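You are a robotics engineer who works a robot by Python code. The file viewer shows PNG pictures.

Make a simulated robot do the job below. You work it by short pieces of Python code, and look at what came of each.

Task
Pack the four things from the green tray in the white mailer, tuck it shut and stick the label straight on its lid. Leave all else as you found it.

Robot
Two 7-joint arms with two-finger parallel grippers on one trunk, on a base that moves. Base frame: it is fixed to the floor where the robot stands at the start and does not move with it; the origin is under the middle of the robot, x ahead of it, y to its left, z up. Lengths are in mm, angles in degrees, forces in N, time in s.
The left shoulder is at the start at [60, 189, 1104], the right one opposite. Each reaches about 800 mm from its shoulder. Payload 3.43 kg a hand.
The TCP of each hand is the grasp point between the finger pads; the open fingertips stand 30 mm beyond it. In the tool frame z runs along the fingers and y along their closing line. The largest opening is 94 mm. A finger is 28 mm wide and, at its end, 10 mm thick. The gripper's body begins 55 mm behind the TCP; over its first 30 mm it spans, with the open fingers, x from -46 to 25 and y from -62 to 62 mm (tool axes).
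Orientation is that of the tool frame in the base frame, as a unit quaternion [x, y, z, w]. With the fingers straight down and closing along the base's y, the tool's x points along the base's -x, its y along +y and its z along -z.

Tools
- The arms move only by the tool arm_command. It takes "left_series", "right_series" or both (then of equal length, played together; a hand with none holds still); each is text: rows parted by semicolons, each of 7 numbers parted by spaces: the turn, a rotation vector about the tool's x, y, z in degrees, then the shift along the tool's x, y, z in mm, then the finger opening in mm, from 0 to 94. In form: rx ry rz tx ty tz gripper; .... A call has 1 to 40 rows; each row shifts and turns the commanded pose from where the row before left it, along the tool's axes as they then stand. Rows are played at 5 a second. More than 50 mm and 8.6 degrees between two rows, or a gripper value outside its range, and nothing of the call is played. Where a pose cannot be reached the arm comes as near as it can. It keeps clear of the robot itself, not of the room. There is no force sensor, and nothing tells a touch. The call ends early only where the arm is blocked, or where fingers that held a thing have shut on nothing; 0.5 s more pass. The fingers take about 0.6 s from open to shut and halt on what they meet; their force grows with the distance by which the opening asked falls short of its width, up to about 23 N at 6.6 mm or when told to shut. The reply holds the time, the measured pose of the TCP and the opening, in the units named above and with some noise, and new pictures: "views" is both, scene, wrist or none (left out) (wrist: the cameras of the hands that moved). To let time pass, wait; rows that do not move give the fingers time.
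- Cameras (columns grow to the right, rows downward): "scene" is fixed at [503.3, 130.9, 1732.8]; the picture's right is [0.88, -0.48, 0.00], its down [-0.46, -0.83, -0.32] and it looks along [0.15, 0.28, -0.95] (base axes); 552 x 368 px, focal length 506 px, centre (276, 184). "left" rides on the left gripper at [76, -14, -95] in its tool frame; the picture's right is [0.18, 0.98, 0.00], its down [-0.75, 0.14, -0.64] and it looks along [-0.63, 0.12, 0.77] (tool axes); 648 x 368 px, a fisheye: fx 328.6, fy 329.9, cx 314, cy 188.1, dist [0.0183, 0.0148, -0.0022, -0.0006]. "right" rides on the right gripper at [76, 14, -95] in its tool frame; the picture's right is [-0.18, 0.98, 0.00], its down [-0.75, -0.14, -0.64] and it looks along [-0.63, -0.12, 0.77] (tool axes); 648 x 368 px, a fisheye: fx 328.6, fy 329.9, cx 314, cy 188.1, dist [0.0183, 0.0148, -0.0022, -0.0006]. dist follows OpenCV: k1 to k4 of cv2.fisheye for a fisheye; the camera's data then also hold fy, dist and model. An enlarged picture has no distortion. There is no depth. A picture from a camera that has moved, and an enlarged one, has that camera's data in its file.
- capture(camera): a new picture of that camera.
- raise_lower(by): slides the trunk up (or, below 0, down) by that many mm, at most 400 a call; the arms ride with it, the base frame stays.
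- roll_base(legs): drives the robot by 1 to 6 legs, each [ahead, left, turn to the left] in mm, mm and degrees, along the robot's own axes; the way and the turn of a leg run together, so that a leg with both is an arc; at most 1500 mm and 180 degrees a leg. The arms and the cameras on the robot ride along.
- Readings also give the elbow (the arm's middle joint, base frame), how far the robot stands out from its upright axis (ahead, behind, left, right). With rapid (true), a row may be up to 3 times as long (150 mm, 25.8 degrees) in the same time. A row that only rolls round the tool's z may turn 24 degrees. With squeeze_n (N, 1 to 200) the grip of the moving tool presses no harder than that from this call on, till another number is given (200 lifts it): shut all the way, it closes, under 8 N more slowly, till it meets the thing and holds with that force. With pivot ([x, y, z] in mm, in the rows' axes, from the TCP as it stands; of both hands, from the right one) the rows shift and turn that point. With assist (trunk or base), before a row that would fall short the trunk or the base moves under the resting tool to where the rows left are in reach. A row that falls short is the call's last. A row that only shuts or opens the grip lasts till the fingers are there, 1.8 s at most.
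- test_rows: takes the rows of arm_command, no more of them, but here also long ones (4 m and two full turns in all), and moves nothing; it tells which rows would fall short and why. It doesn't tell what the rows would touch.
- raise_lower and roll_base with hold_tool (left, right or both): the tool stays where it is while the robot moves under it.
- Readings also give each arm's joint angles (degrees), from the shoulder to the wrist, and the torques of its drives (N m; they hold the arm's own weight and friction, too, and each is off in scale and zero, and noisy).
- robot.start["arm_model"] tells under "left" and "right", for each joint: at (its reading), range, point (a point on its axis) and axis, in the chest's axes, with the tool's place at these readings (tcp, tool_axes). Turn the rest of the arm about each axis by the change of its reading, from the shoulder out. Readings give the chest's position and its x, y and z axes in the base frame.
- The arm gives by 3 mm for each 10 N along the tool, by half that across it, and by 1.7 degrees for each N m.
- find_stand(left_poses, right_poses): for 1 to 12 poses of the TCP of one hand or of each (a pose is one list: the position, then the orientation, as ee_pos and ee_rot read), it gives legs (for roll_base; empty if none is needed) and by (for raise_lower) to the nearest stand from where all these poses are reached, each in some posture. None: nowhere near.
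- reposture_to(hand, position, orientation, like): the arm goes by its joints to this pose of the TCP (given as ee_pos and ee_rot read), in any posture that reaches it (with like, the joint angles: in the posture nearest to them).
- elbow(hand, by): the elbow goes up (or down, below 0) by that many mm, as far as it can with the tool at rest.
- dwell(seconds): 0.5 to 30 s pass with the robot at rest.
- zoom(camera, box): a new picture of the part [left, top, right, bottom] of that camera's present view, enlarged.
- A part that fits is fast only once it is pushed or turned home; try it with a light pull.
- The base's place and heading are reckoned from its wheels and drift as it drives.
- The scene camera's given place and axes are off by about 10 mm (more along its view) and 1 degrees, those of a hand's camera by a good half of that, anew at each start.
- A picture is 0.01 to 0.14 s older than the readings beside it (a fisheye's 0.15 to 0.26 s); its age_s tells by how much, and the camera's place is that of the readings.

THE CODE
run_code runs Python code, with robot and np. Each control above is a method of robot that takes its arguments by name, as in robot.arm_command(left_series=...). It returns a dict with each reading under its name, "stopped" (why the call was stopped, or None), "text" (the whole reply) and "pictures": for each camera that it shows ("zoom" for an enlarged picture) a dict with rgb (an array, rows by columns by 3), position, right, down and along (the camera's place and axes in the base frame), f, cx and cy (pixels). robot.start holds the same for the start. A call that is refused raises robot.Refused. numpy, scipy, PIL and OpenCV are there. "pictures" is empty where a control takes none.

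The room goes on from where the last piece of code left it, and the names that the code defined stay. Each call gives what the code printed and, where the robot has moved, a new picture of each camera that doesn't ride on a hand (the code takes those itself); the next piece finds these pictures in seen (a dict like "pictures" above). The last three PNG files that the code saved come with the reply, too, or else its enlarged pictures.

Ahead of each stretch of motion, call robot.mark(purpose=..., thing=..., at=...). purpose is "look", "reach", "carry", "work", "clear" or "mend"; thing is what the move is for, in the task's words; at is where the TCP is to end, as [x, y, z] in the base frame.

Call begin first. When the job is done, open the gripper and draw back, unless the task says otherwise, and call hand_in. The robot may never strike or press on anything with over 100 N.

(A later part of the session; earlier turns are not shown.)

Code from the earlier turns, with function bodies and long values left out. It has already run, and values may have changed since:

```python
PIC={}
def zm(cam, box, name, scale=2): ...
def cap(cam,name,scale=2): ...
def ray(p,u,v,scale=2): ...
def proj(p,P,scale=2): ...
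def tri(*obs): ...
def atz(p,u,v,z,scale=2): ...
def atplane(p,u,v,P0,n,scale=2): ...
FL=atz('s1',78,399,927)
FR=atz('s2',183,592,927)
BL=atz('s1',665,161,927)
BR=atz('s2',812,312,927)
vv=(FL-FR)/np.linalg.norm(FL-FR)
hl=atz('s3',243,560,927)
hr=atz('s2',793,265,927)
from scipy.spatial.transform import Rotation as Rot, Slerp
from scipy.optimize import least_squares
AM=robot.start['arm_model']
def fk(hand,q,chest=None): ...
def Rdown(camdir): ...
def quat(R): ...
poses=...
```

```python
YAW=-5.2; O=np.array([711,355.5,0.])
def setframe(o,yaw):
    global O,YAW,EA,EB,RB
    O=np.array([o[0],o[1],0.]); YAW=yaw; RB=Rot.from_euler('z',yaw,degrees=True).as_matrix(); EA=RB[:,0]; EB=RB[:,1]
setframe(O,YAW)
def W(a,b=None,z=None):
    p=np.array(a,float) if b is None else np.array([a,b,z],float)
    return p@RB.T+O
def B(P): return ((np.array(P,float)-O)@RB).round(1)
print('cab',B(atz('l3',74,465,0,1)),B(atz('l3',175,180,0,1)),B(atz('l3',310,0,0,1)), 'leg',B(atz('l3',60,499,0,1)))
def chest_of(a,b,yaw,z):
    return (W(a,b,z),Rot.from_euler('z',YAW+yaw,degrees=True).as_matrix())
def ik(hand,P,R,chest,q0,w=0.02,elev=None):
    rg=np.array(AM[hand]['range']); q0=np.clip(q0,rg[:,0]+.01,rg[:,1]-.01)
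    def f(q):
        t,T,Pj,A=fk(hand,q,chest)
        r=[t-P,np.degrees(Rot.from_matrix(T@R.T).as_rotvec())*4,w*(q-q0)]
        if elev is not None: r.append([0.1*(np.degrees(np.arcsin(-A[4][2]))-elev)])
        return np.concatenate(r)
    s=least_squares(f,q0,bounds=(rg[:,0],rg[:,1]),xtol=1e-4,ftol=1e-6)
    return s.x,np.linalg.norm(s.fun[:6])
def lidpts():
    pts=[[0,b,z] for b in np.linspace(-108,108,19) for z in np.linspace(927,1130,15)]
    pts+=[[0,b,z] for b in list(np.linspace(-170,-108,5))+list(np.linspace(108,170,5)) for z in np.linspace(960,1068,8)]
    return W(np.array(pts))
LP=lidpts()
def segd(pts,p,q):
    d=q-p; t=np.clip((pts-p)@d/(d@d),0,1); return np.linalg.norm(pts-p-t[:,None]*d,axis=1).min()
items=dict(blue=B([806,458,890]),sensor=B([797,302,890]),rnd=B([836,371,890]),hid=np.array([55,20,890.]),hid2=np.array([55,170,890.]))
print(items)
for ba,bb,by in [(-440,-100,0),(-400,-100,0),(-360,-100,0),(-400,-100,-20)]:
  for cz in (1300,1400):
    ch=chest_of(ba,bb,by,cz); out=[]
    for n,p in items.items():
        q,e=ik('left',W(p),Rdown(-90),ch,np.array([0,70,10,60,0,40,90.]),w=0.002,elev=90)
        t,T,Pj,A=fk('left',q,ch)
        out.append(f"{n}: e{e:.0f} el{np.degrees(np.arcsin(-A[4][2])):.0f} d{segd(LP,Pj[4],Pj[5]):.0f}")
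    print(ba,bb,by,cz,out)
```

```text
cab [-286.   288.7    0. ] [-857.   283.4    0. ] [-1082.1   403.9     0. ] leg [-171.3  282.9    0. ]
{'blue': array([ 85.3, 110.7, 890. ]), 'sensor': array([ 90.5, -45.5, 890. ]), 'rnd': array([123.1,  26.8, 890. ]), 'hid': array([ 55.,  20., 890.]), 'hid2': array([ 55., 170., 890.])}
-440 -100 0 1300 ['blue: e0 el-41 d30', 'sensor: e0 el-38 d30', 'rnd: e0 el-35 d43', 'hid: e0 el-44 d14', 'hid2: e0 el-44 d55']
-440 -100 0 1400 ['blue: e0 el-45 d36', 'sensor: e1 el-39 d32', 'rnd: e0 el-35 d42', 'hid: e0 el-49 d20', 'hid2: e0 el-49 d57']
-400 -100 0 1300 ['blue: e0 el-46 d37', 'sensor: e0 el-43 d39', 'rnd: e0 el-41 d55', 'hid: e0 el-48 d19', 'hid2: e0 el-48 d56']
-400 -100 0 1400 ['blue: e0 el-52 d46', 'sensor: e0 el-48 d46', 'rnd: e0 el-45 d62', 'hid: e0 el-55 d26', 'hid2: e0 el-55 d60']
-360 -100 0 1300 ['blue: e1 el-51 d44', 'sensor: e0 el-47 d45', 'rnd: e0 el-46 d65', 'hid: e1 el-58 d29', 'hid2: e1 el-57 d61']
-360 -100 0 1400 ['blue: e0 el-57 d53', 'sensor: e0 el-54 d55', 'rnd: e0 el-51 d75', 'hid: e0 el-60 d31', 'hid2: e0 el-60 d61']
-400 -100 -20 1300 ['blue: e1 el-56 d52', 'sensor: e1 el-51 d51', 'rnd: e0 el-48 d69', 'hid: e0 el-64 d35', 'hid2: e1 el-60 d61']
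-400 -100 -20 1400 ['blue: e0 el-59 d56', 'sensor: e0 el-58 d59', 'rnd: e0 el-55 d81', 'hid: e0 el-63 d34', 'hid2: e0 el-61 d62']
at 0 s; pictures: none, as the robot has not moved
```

```python
def elevof(Pj):
    d=Pj[4]-Pj[5]; r=Pj[5]-Pj[1]; r[2]=0; r/=np.linalg.norm(r); return np.degrees(np.arctan2(d[2],-d@r))
def ik(hand,P,R,chest,q0,w=0.02,elev=None):
    rg=np.array(AM[hand]['range']); q0=np.clip(q0,rg[:,0]+.01,rg[:,1]-.01)
    def f(q):
        t,T,Pj,A=fk(hand,q,chest)
        r=[t-P,np.degrees(Rot.from_matrix(T@R.T).as_rotvec())*4,w*(q-q0)]
        if elev is not None: r.append([0.1*(elevof(Pj)-elev)])
        return np.concatenate(r)
    s=least_squares(f,q0,bounds=(rg[:,0],rg[:,1]),xtol=1e-5,ftol=1e-7)
    return s.x,np.linalg.norm(s.fun[:6])
for ba,bb,by in [(-480,-100,0),(-440,-100,0),(-400,-100,0),(-440,-60,0),(-400,-60,0),(-440,-100,-20)]:
  for cz in (1300,1400):
    ch=chest_of(ba,bb,by,cz); out=[]
    for n,p in items.items():
        q,e=ik('left',W(p),Rdown(-90),ch,np.array([0,70,10,60,0,40,90.]),w=0.002,elev=90)
        t,T,Pj,A=fk('left',q,ch)
        q2,e2=ik('left',W(p[0],p[1],1180),Rdown(-90),ch,q,w=0.002)
        out.append(f"{n}: e{e:.0f}/{e2:.0f} el{elevof(Pj):.0f} d{segd(LP,Pj[4],Pj[5]):.0f}")
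    print(ba,bb,by,cz,out)
```

```text
-480 -100 0 1300 ['blue: e0/9 el54 d49', 'sensor: e0/17 el47 d45', 'rnd: e0/25 el39 d51', 'hid: e0/0 el61 d32', 'hid2: e0/0 el61 d61']
-480 -100 0 1400 ['blue: e1/0 el44 d34', 'sensor: e13/0 el38 d24', 'rnd: e26/2 el37 d36', 'hid: e0/0 el58 d28', 'hid2: e0/0 el57 d61']
-440 -100 0 1300 ['blue: e0/0 el65 d62', 'sensor: e0/2 el59 d61', 'rnd: e0/9 el54 d79', 'hid: e0/0 el71 d40', 'hid2: e0/0 el70 d61']
-440 -100 0 1400 ['blue: e0/0 el62 d59', 'sensor: e0/0 el54 d54', 'rnd: e1/0 el44 d60', 'hid: e0/0 el70 d40', 'hid2: e0/0 el69 d61']
-400 -100 0 1300 ['blue: e0/0 el74 d72', 'sensor: e0/0 el68 d72', 'rnd: e0/0 el65 d96', 'hid: e0/0 el79 d48', 'hid2: e0/0 el79 d61']
-400 -100 0 1400 ['blue: e0/0 el73 d72', 'sensor: e0/0 el67 d70', 'rnd: e0/0 el62 d92', 'hid: e0/0 el79 d48', 'hid2: e0/0 el79 d61']
-440 -60 0 1300 ['blue: e0/0 el65 d62', 'sensor: e0/7 el56 d58', 'rnd: e0/11 el52 d77', 'hid: e0/0 el69 d39', 'hid2: e0/0 el71 d61']
-440 -60 0 1400 ['blue: e0/0 el62 d59', 'sensor: e0/0 el48 d46', 'rnd: e3/0 el39 d51', 'hid: e0/0 el68 d38', 'hid2: e0/0 el71 d61']
-400 -60 0 1300 ['blue: e0/0 el74 d72', 'sensor: e0/0 el65 d69', 'rnd: e0/0 el63 d94', 'hid: e0/0 el77 d46', 'hid2: e0/0 el80 d61']
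-400 -60 0 1400 ['blue: e0/0 el73 d72', 'sensor: e0/0 el63 d67', 'rnd: e0/0 el60 d89', 'hid: e0/0 el77 d46', 'hid2: e0/0 el80 d61']
-440 -100 -20 1300 ['blue: e0/0 el78 d76', 'sensor: e0/0 el75 d78', 'rnd: e0/0 el70 d104', 'hid: e0/0 el84 d51', 'hid2: e0/0 el81 d61']
-440 -100 -20 1400 ['blue: e0/0 el78 d76', 'sensor: e0/0 el74 d78', 'rnd: e0/0 el69 d102', 'hid: e0/0 el85 d52', 'hid2: e0/0 el82 d61']
at 0 s; pictures: none, as the robot has not moved
```

```python
ST={}; CMD={}; LOG=[]
def upd(r,sync=()):
    global ST
    if 'left_ee_pos' in r: ST={k:v for k,v in r.items() if k!='pictures'}; LOG.append(ST)
    for h in sync:
        g=CMD[h][2] if h in CMD else 94
        CMD[h]=[np.array(ST[h+'_ee_pos'],float),Rot.from_quat(ST[h+'_ee_rot']).as_matrix(),g]
def meas(h): return np.array(ST[h+'_ee_pos'],float),Rot.from_quat(ST[h+'_ee_rot']).as_matrix()
def chest(): return (np.array(ST['chest position'],float),np.array(ST['chest axes'],float).T)
def show(hs=('left','right')):
    print('t',ST['time'],'stopped',ST['stopped'],'base',ST['robot x, y, heading'],'chest',B(ST['chest position']))
    for h in hs:
        P,R=meas(h); q=ST[h+'_joint angles']; Pj=fk(h,q,chest())[2]
        print(h,'B',B(P),'err',((P-CMD[h][0])@RB).round(1),(np.degrees(Rot.from_matrix(R@CMD[h][1].T).as_rotvec())@RB).round(1),'open',ST[h+'_opening'],'q',q,'elev %.0f'%elevof(Pj),'tq',ST[h+'_joint torques'])
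upd(robot.start,('left','right'))
def dense(start,wps,blend=25,v=45,w=8.2):
    # polyline of (P,R,g) -> finely sampled path in 'row' units, corners rounded
    pts=[start]+list(wps); Ps=[start[0]]; Qs=[Rot.from_matrix(start[1]).as_quat()]; Gs=[start[2]]
    for A_,B_ in zip(pts[:-1],pts[1:]):
        vv=B_[3] if len(B_)>3 else v
        rv=Rot.from_matrix(A_[1].T@B_[1]).as_rotvec()
        L=max(np.linalg.norm(B_[0]-A_[0])/vv,np.degrees(np.linalg.norm(rv))/w,abs(B_[2]-A_[2])/30,0.05)
        n=int(np.ceil(L*20))
        for s in np.linspace(0,1,n+1)[1:]:
            Ps.append(A_[0]+(B_[0]-A_[0])*s); q=Rot.from_matrix(A_[1]@Rot.from_rotvec(rv*s).as_matrix()).as_quat()
            Qs.append(q if q@Qs[-1]>0 else -q); Gs.append(A_[2]+(B_[2]-A_[2])*s)
    X=np.hstack([np.array(Ps),np.array(Qs),np.array(Gs)[:,None]])
    if blend>1:
        X=np.vstack([np.repeat(X[:1],blend-1,0),X,np.repeat(X[-1:],blend-1,0)])
        X=np.stack([np.convolve(X[:,i],np.ones(blend)/blend,'valid') for i in range(8)],1)
    return X
def sample(X,n=None):
    if n is None: n=max(1,int(np.ceil((len(X)-1)/20)))
    idx=np.linspace(0,len(X)-1,n+1)[1:]
    Y=np.stack([np.interp(idx,np.arange(len(X)),X[:,i]) for i in range(8)],1)
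    return [[y[:3],Rot.from_quat(y[3:7]).as_matrix(),y[7]] for y in Y]
def torows(start,poses):
    rows=[]; P,R=start[0],start[1]
    for p in poses:
        rv=np.degrees(Rot.from_matrix(R.T@p[1]).as_rotvec()); t=R.T@(p[0]-P)
        rows.append(' '.join('%.3f'%x for x in [*rv,*t,min(94,max(0,p[2]))])); P,R=p[0],p[1]
    return rows
def plan(left=None,right=None,**k):
    X={h:dense(CMD[h],w_,**k) for h,w_ in (('left',left),('right',right)) if w_}
    n=max(max(1,int(np.ceil((len(x)-1)/20))) for x in X.values())
    return {h:sample(x,n) for h,x in X.items()}
def test(pl):
    r=robot.test_rows(**{h+'_series':'; '.join(torows(CMD[h],p if len(p)<=40 else p[::-1][::2][::-1])) for h,p in pl.items()}); print(len(list(pl.values())[0]),'rows:',r['text']); return r
def play(pl,**kw):
    n=len(list(pl.values())[0])
    for i in range(0,n,40):
        r=robot.arm_command(**{h+'_series':'; '.join(torows(CMD[h],p[i:i+40])) for h,p in pl.items()},**kw)
        for h,p in pl.items(): CMD[h]=list(p[i:i+40][-1][:3])
        upd(r)
        if r['stopped']:
            print('STOPPED',r['stopped']); show(pl.keys()); upd(r,pl.keys()); return r
    show(pl.keys()); return r
def Rd(h): return Rdown(h+YAW)
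robot.mark(purpose='reach',thing='things in the green tray',at=[363,452,1312])
r=robot.raise_lower(by=280); upd(r,('left','right')); print(r['text'])
pl=plan(left=[[np.array([400,300,1260.]),Rdown(265),94],[np.array([460,210,1195.]),Rdown(-18),94]],right=[[np.array([290,-260,1195.]),Rdown(180),94]])
test(pl)
```

```text
time: 3.9
left_ee_pos: [363.2, 451.3, 1311.8]
left_ee_rot: [0.0, 1.0, -0.001, -0.002]
left_opening: 93.7
left_joint angles: [40.9, 13.0, 23.7, 88.5, 0.0, 54.8, -40.9]
left_joint torques: [0.07, -12.57, -8.86, -4.18, -0.03, 0.13, 0.05]
left_elbow: [180.9, 294.9, 1648.8]
right_ee_pos: [346.9, 57.6, 1314.9]
right_ee_rot: [0.001, 1.0, 0.0, -0.001]
right_opening: 93.9
right_joint angles: [-40.7, 13.6, 14.6, 100.5, 0.0, 51.4, 40.7]
right_joint torques: [-1.14, -11.63, -8.51, -4.7, 0.03, 0.11, 0.1]
right_elbow: [167.1, -95.7, 1663.7]
trunk travel left (down, up): [-956.0, 34.0]
robot x, y, heading: [-0.5, -0.5, -0.0]
stands out: [417.0, 230.0, 514.0, 279.0]
chest position: [2.7, 2.1, 1384.2]
chest axes: [[1.0, 0.0, -0.0012], [0.0, 1.0, -0.0014], [0.0012, 0.0014, 1.0]]
21 rows: every row is in reach
at 4 s; pictures: scene
```

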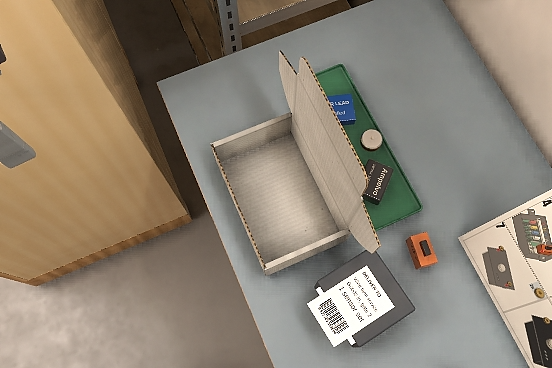

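```python
def tag(name,cam):
    PIC[name]['cam']=cam
    if cam!='scene': PIC[name]['tool']=meas(cam)
_zm=zm; _cap=cap
def zm(cam,box,name,scale=2):
    p=_zm(cam,box,name,scale); tag(name,cam); return p
def cap(cam,name,scale=2):
    p=_cap(cam,name,scale); tag(name,cam); return p
cap('left','l4'); cap('right','r4');
```

```text
at 4 s; pictures: l4.png, r4.png
```

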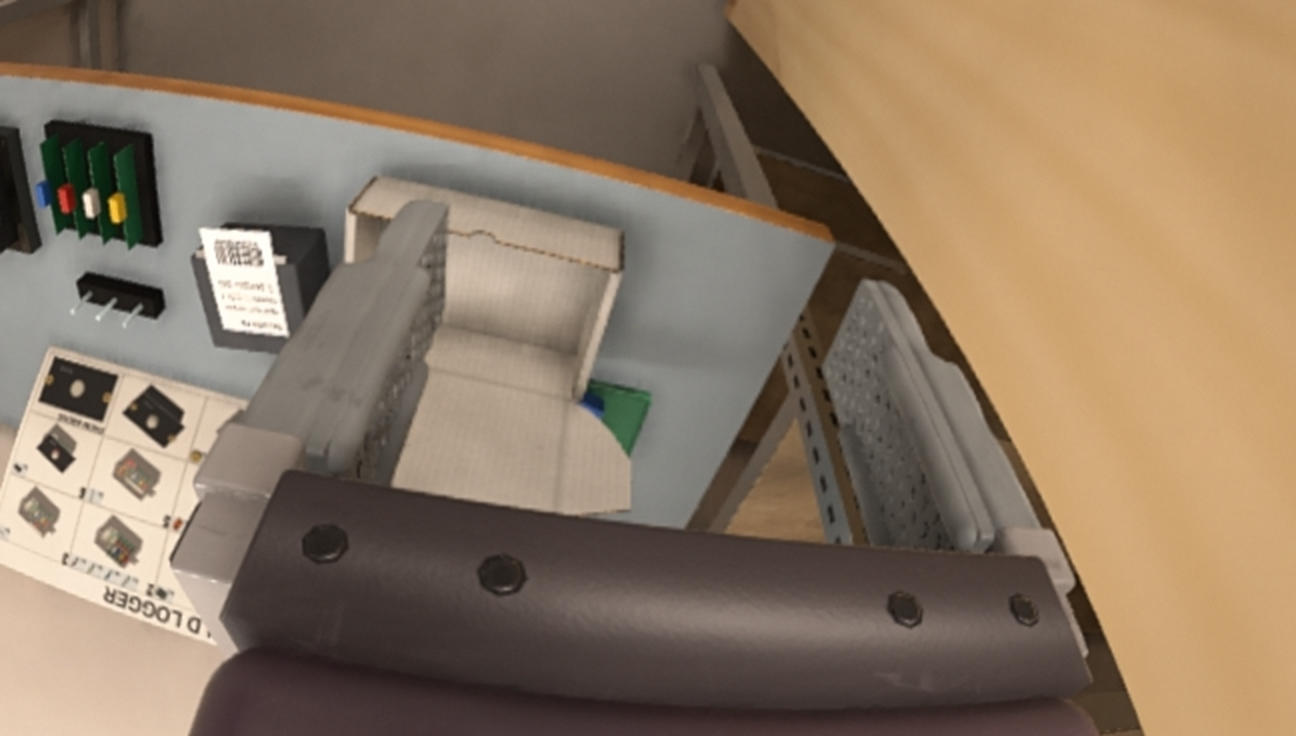

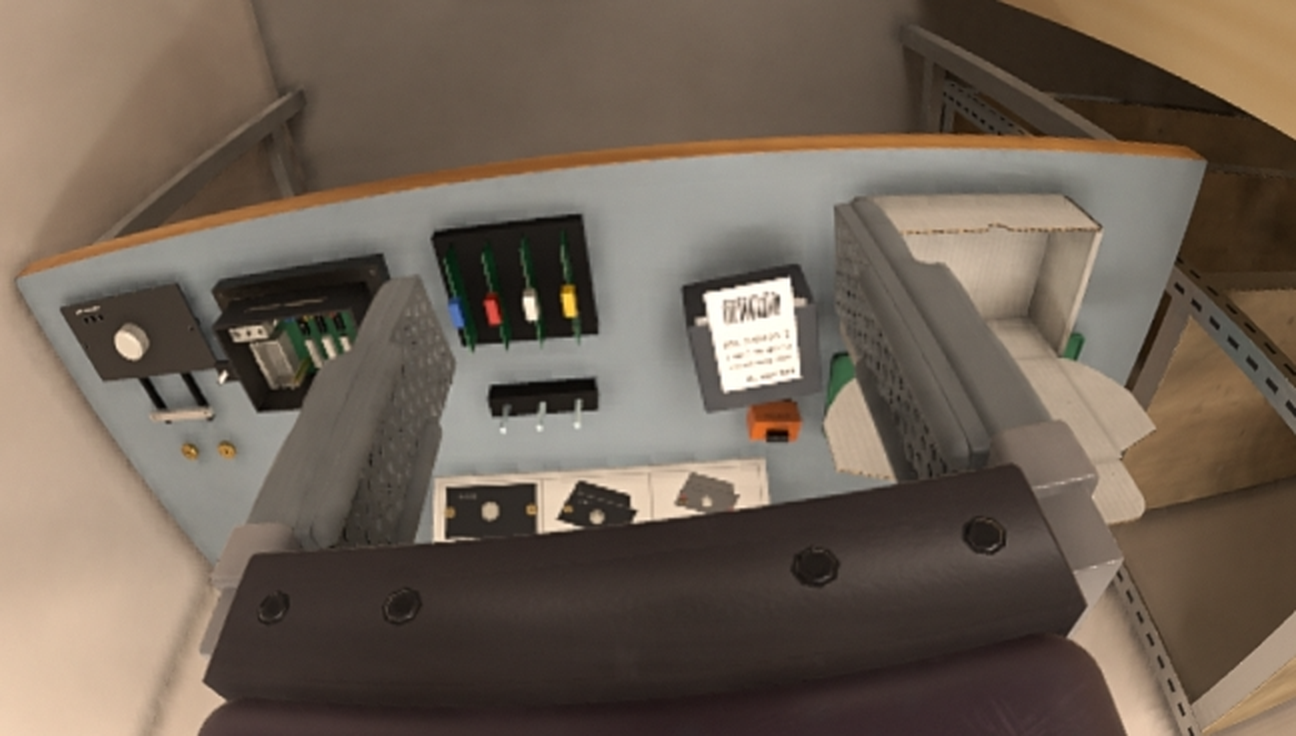

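```python
zm('left',[215,95,345,265],'l5'); zm('right',[465,70,610,270],'r5'); zm('right',[325,115,435,230],'r6');
print(B(atz('r4',18,277,852)),B(atz('r4',1204,160,852)),B(atz('l4',835,240,852)))
```

```text
l5 3.64 times; it has an f, cx and cy of its own 1194.8 456.2 355.8 (648, 648, 3)
r5 2.31 times; it has an f, cx and cy of its own 758.6 -350.3 387.2 (648, 648, 3)
r6 5.34 times; it has an f, cx and cy of its own 1755.9 -48.8 413.3 (648, 648, 3)
[ -194.4 -1149.7   852. ] [-201.2  294.8  852. ] [-204.1  313.6  852. ]
at 4 s; pictures: l5.png, r5.png, r6.png
```

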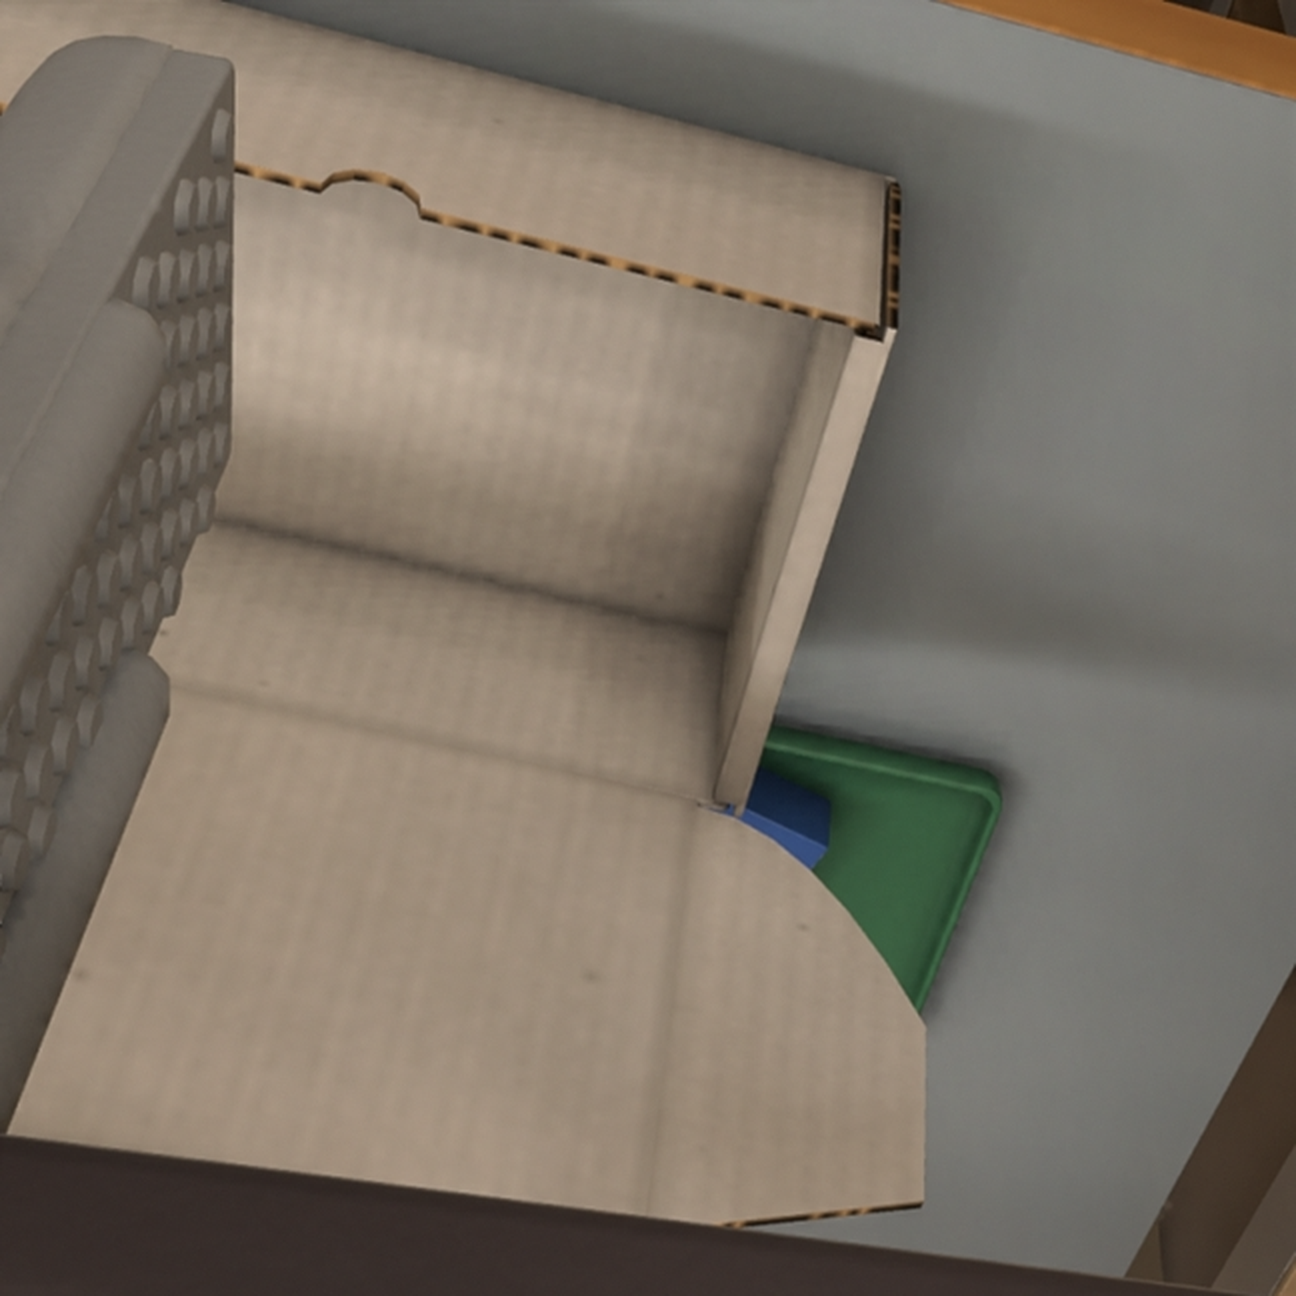

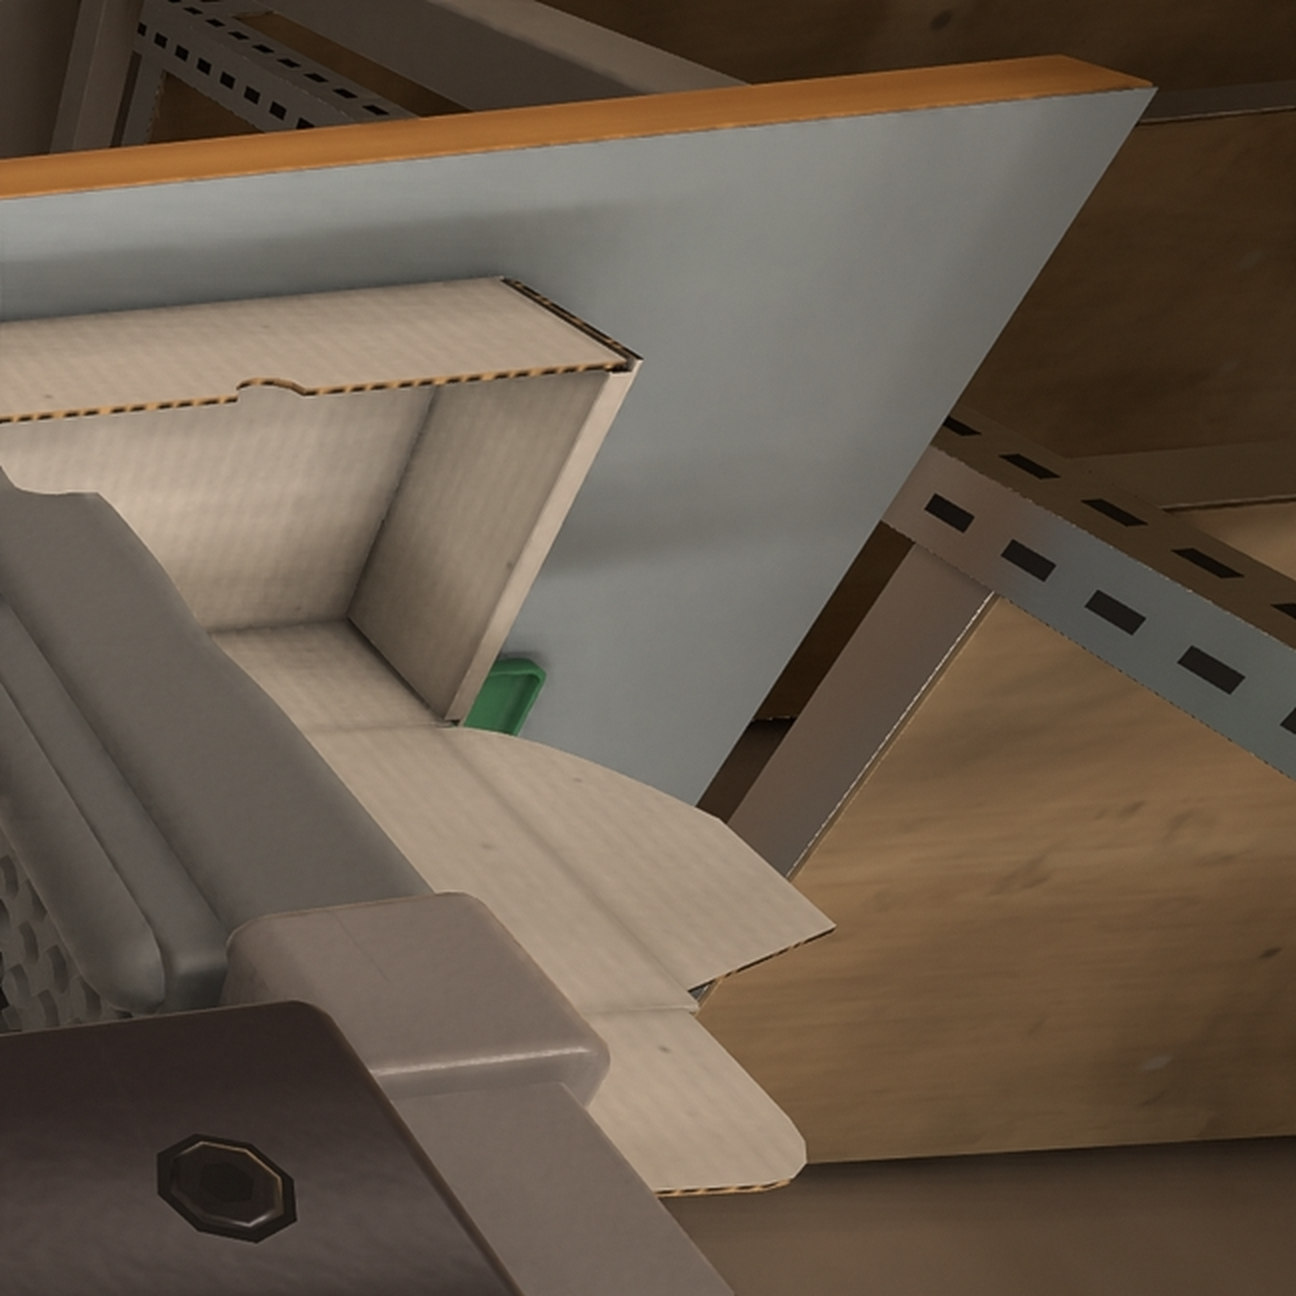

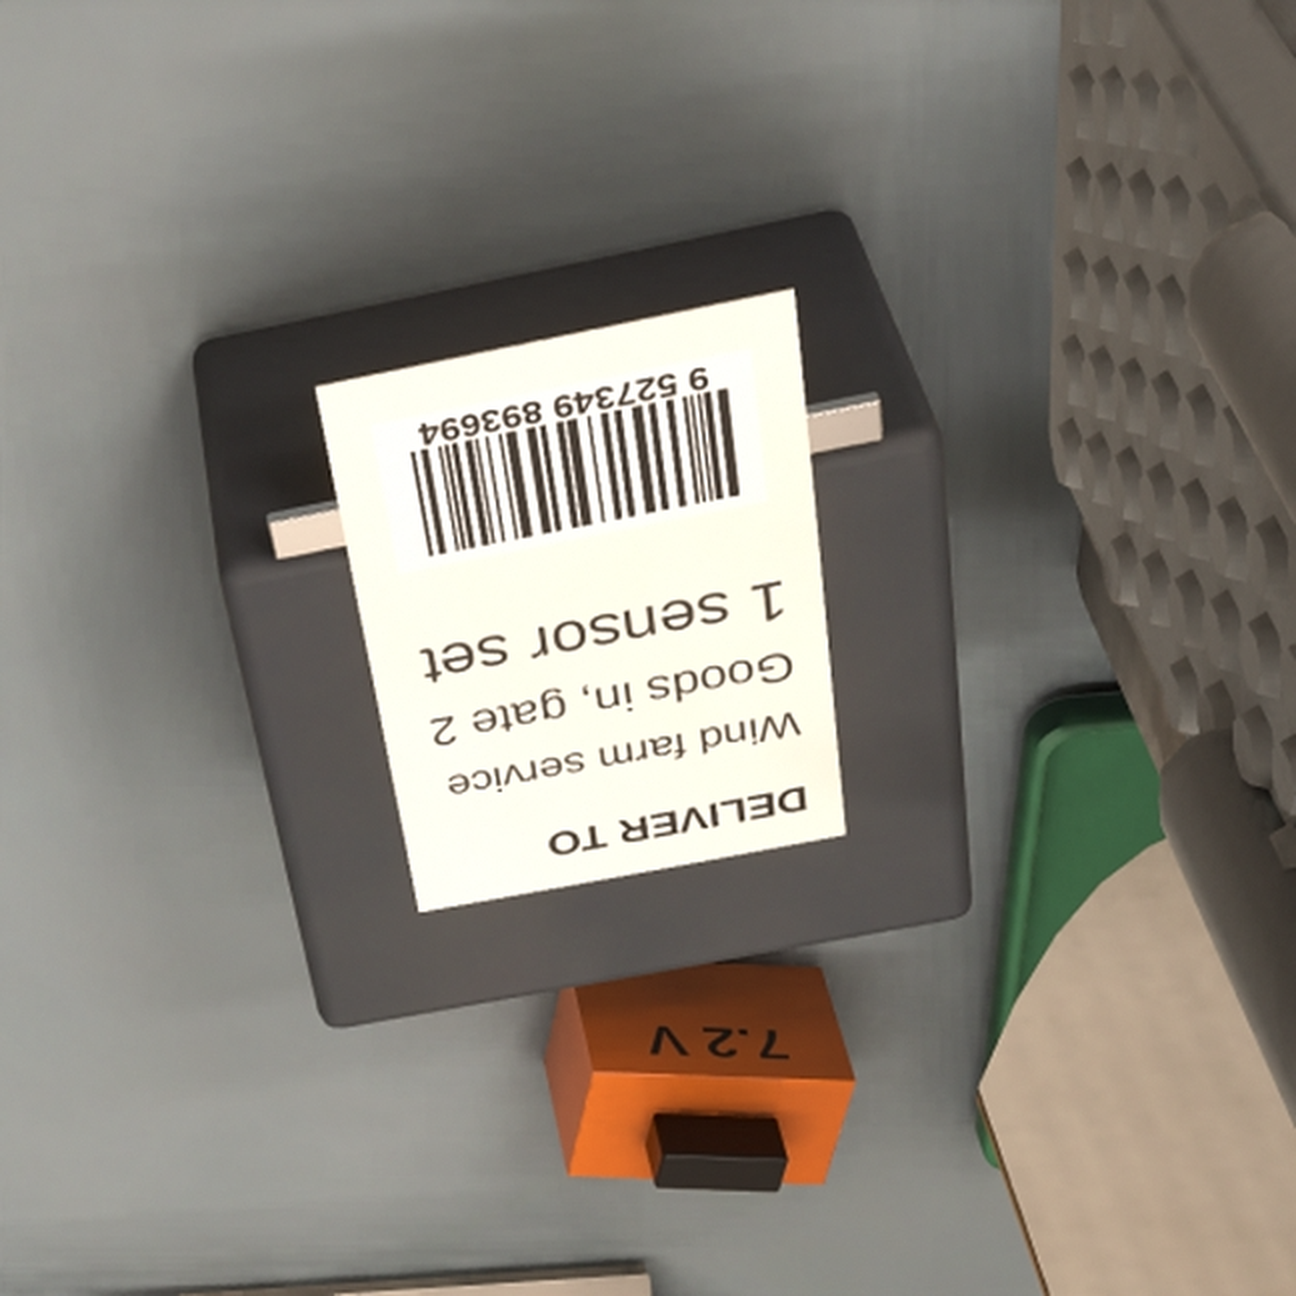

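```python
print('flap top',B(atplane('r5',720,1187,W(0,0,0),EA)),B(atplane('s3',500,450,W(0,0,0),EA)), 'wing tip',B(tri(('r5',833,927),('s3',143,81))[0]), 'dot',B(tri(('r5',665,1049),('s3',321,294))[0]))
print('tray FL',B(atz('l5',1004,785,862)),'FR',B(atz('r6',1030,725,862)))
robot.mark(purpose='reach',thing='blue lead pack in the green tray',at=[460,210,1200])
pl=plan(left=[[np.array([400,300,1260.]),Rdown(265),94],[np.array([460,210,1200.]),Rdown(-17),80]],right=[[np.array([270,-330,1200.]),Rdown(180),94]])
test(pl); r=play(pl); print(r['text'])
```

```text
flap top [   0.    53.9 1145.2] [  -0.    15.6 1143.7] wing tip [   1.4  163.9 1046.3] dot [8.0000e-01 7.8200e+01 1.0934e+03]
tray FL [ 30.  199.4 862. ] FR [  35.4 -142.6  862. ]
22 rows: every row is in reach
t 9.5 stopped None base [-0.5, -0.5, -0.0] chest [-674.7 -418.2 1384.6]
left B [-239.1 -167.3 1202.2] err [-2.3  0.4  2.2] [ 0.2 -0.1 -0. ] open 81.4 q [3.0, 21.0, 31.7, 89.6, -0.3, 37.5, 160.2] elev 52 tq [0.03, -12.77, -8.95, -3.81, -0.01, 0.09, 0.05]
right B [-378.6 -724.  1200. ] err [-1.6 -1.3  0. ] [-0.   0.1 -0.1] open 93.9 q [34.1, 3.4, 32.5, 125.1, -0.2, 18.9, -33.9] elev 71 tq [-1.49, -7.57, -6.93, -2.67, -0.03, 0.09, 0.14]
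time: 9.5
left_ee_pos: [457.7, 210.6, 1202.2]
left_ee_rot: [0.989, -0.148, 0.001, -0.002]
left_opening: 81.4
left_joint angles: [3.0, 21.0, 31.7, 89.6, -0.3, 37.5, 160.2]
left_joint torques: [0.03, -12.77, -8.95, -3.81, -0.01, 0.09, 0.05]
left_elbow: [264.2, 200.4, 1602.0]
right_ee_pos: [268.3, -331.2, 1200.0]
right_ee_rot: [0.001, 1.0, 0.0, -0.001]
right_opening: 93.9
right_joint angles: [34.1, 3.4, 32.5, 125.1, -0.2, 18.9, -33.9]
right_joint torques: [-1.49, -7.57, -6.93, -2.67, -0.03, 0.09, 0.14]
right_elbow: [167.9, -261.2, 1652.0]
left joints allow a turn about the tool's z of: [330.0, -10.0]
right joints allow a turn about the tool's z of: [200.0, -130.0]
trunk travel left (down, up): [-956.0, 34.0]
robot x, y, heading: [-0.5, -0.5, -0.0]
stands out: [561.0, 230.0, 268.0, 392.0]
chest position: [1.2, 0.2, 1384.6]
chest axes: [[1.0, 0.0, -0.001], [0.0, 1.0, 0.0003], [0.001, -0.0003, 1.0]]
at 10 s; pictures: scene
```

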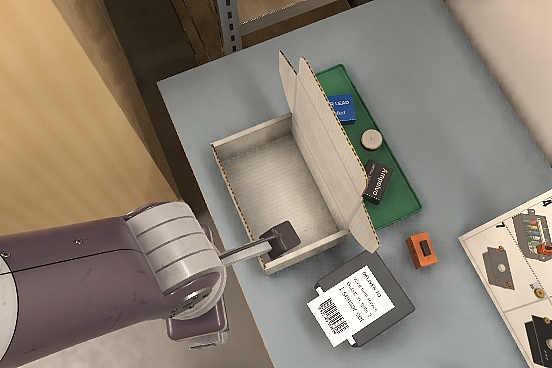

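```python
cap('left','l6'); zm('scene',[100,190,325,360],'g3');
```

```text
g3 2.16 times; it has an f, cx and cy of its own 1094.3 413.5 -13.0 (368, 552, 3)
at 10 s; pictures: l6.png, g3.png
```

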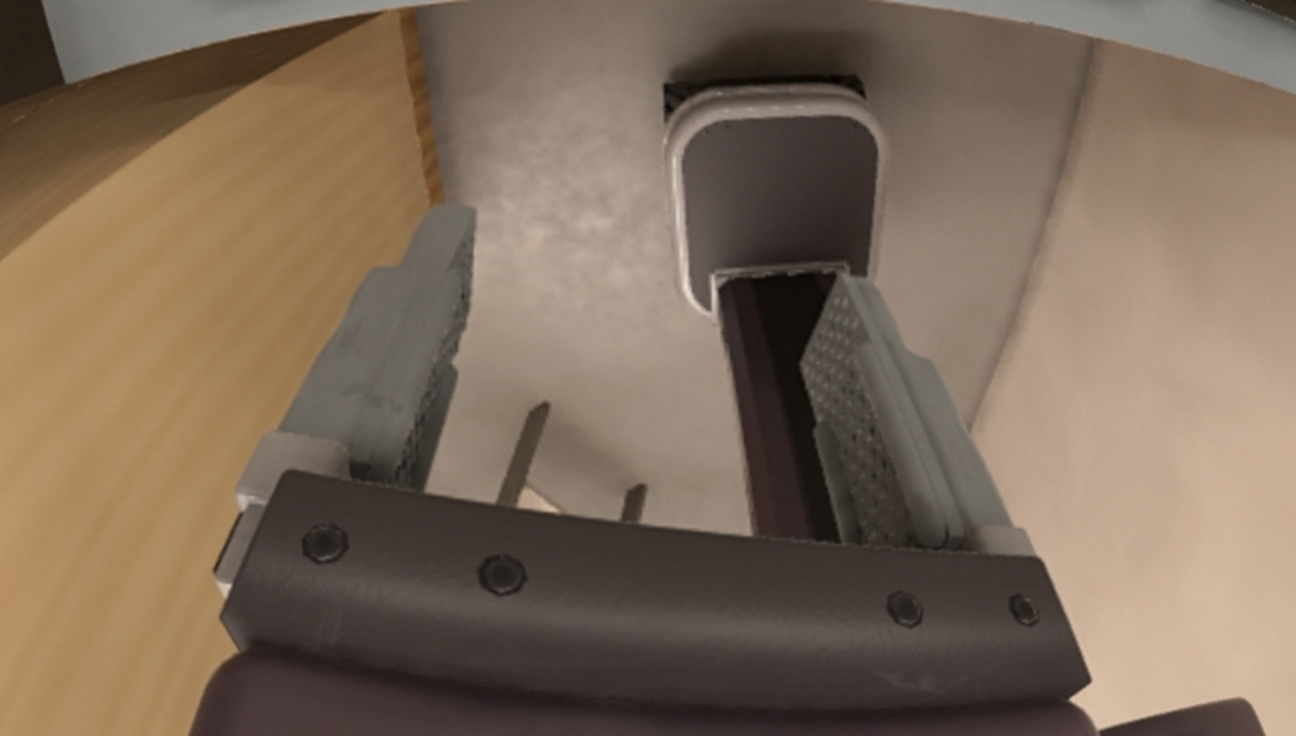

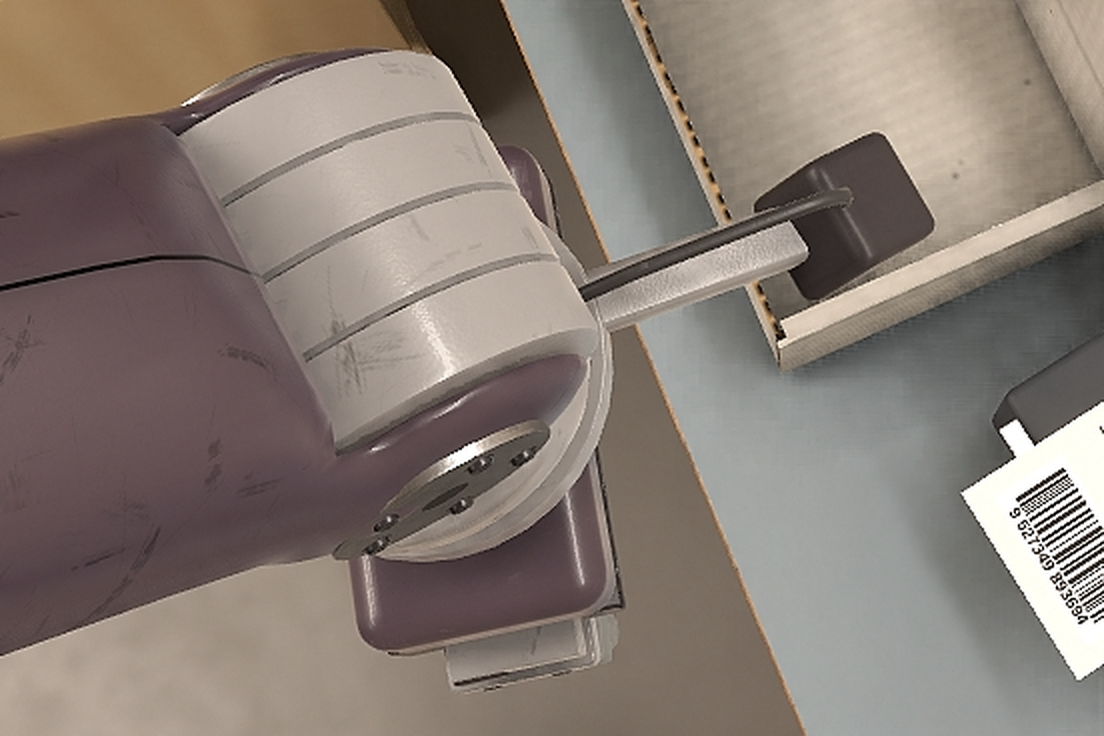

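```python
print(atz('l6',780,275,220),atz('l6',765,76,50),atz('l6',665,150,150))
tgt=W(-370,-97,0); d=Rot.from_euler('z',2.6,degrees=True).apply(tgt-np.array([-0.5,-0.5,0])); print(tgt,d)
robot.mark(purpose='reach',thing='blue lead pack in the green tray',at=W(88,113,1200).round().tolist())
r=robot.roll_base(legs=[[float(d[0]),float(d[1]),-5.2]]); upd(r,('left','right')); show()
cap('left','l7');
```

```text
[-135.6  -15.4  220. ] [210.3 -19.9  50. ] [110.2 185.1 150. ]
[333.73141223 292.43326801   0.        ] [320.59901596 307.79344924   0.        ]
t 12.8 stopped None base [332.8, 295.5, -5.7] chest [-367.3  -92.7 1383.5]
left B [  90.6  114.5 1202.9] err [0. 0. 0.] [0. 0. 0.] open 81.4 q [3.0, 21.0, 31.7, 89.6, -0.3, 37.5, 160.2] elev 52 tq [-0.01, -13.62, -8.31, -3.41, -0.02, -0.05, 0.05]
right B [-102.2 -424.6 1199.5] err [0. 0. 0.] [0. 0. 0.] open 93.9 q [34.1, 3.4, 32.5, 125.2, -0.2, 18.9, -33.9] elev 71 tq [-0.87, -8.3, -6.4, -2.05, 0.09, -0.06, 0.03]
at 13 s; pictures: scene, l7.png
```

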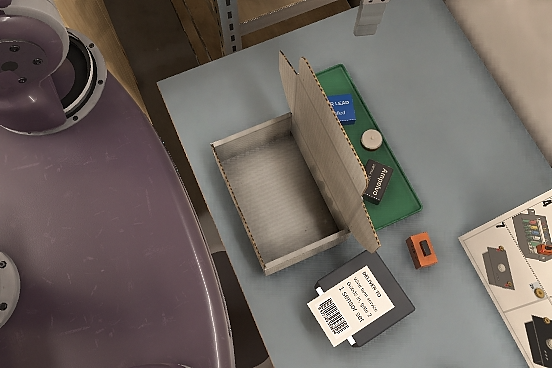

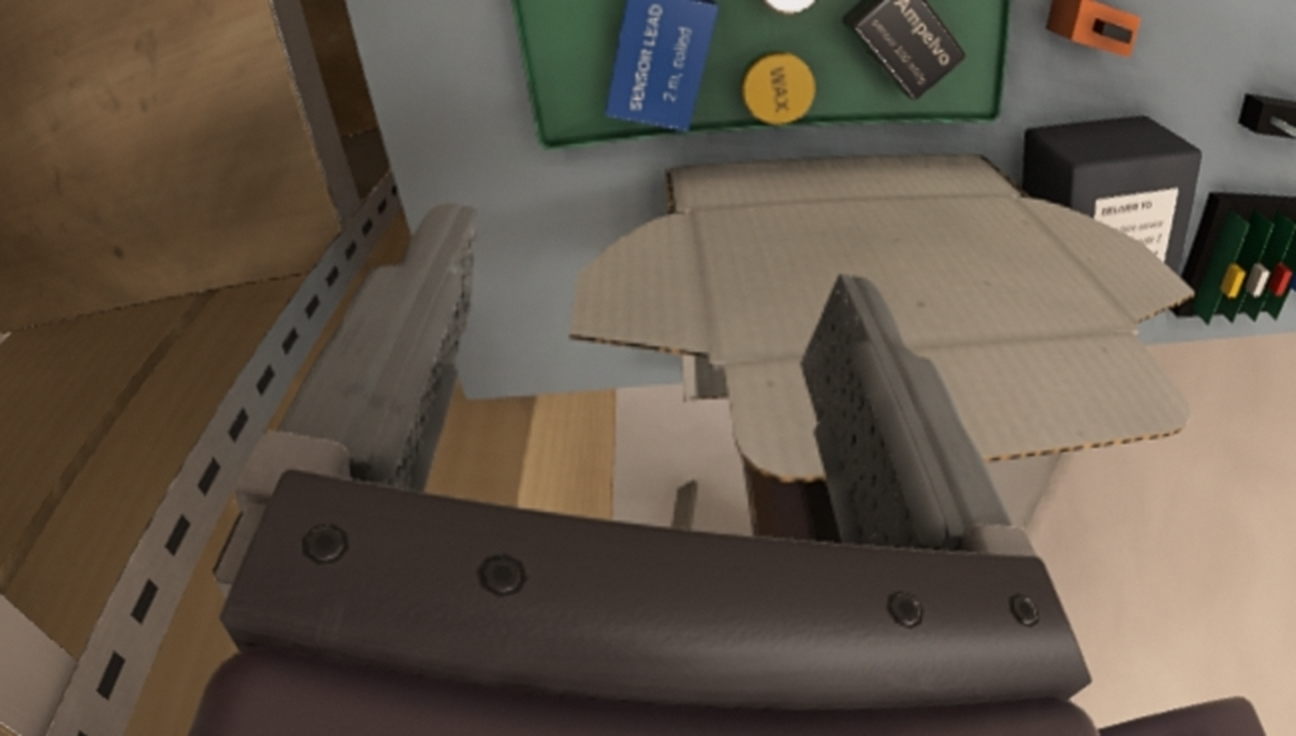

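```python
zm('left',[290,0,420,90],'l8'); zm('left',[400,0,600,130],'l9'); cap('right','r7');
```

```text
l8 4.34 times; it has an f, cx and cy of its own 1426.1 115.8 1012.6 (648, 648, 3)
l9 1.86 times; it has an f, cx and cy of its own 612.0 -165.6 645.9 (648, 648, 3)
at 13 s; pictures: l8.png, l9.png, r7.png
```

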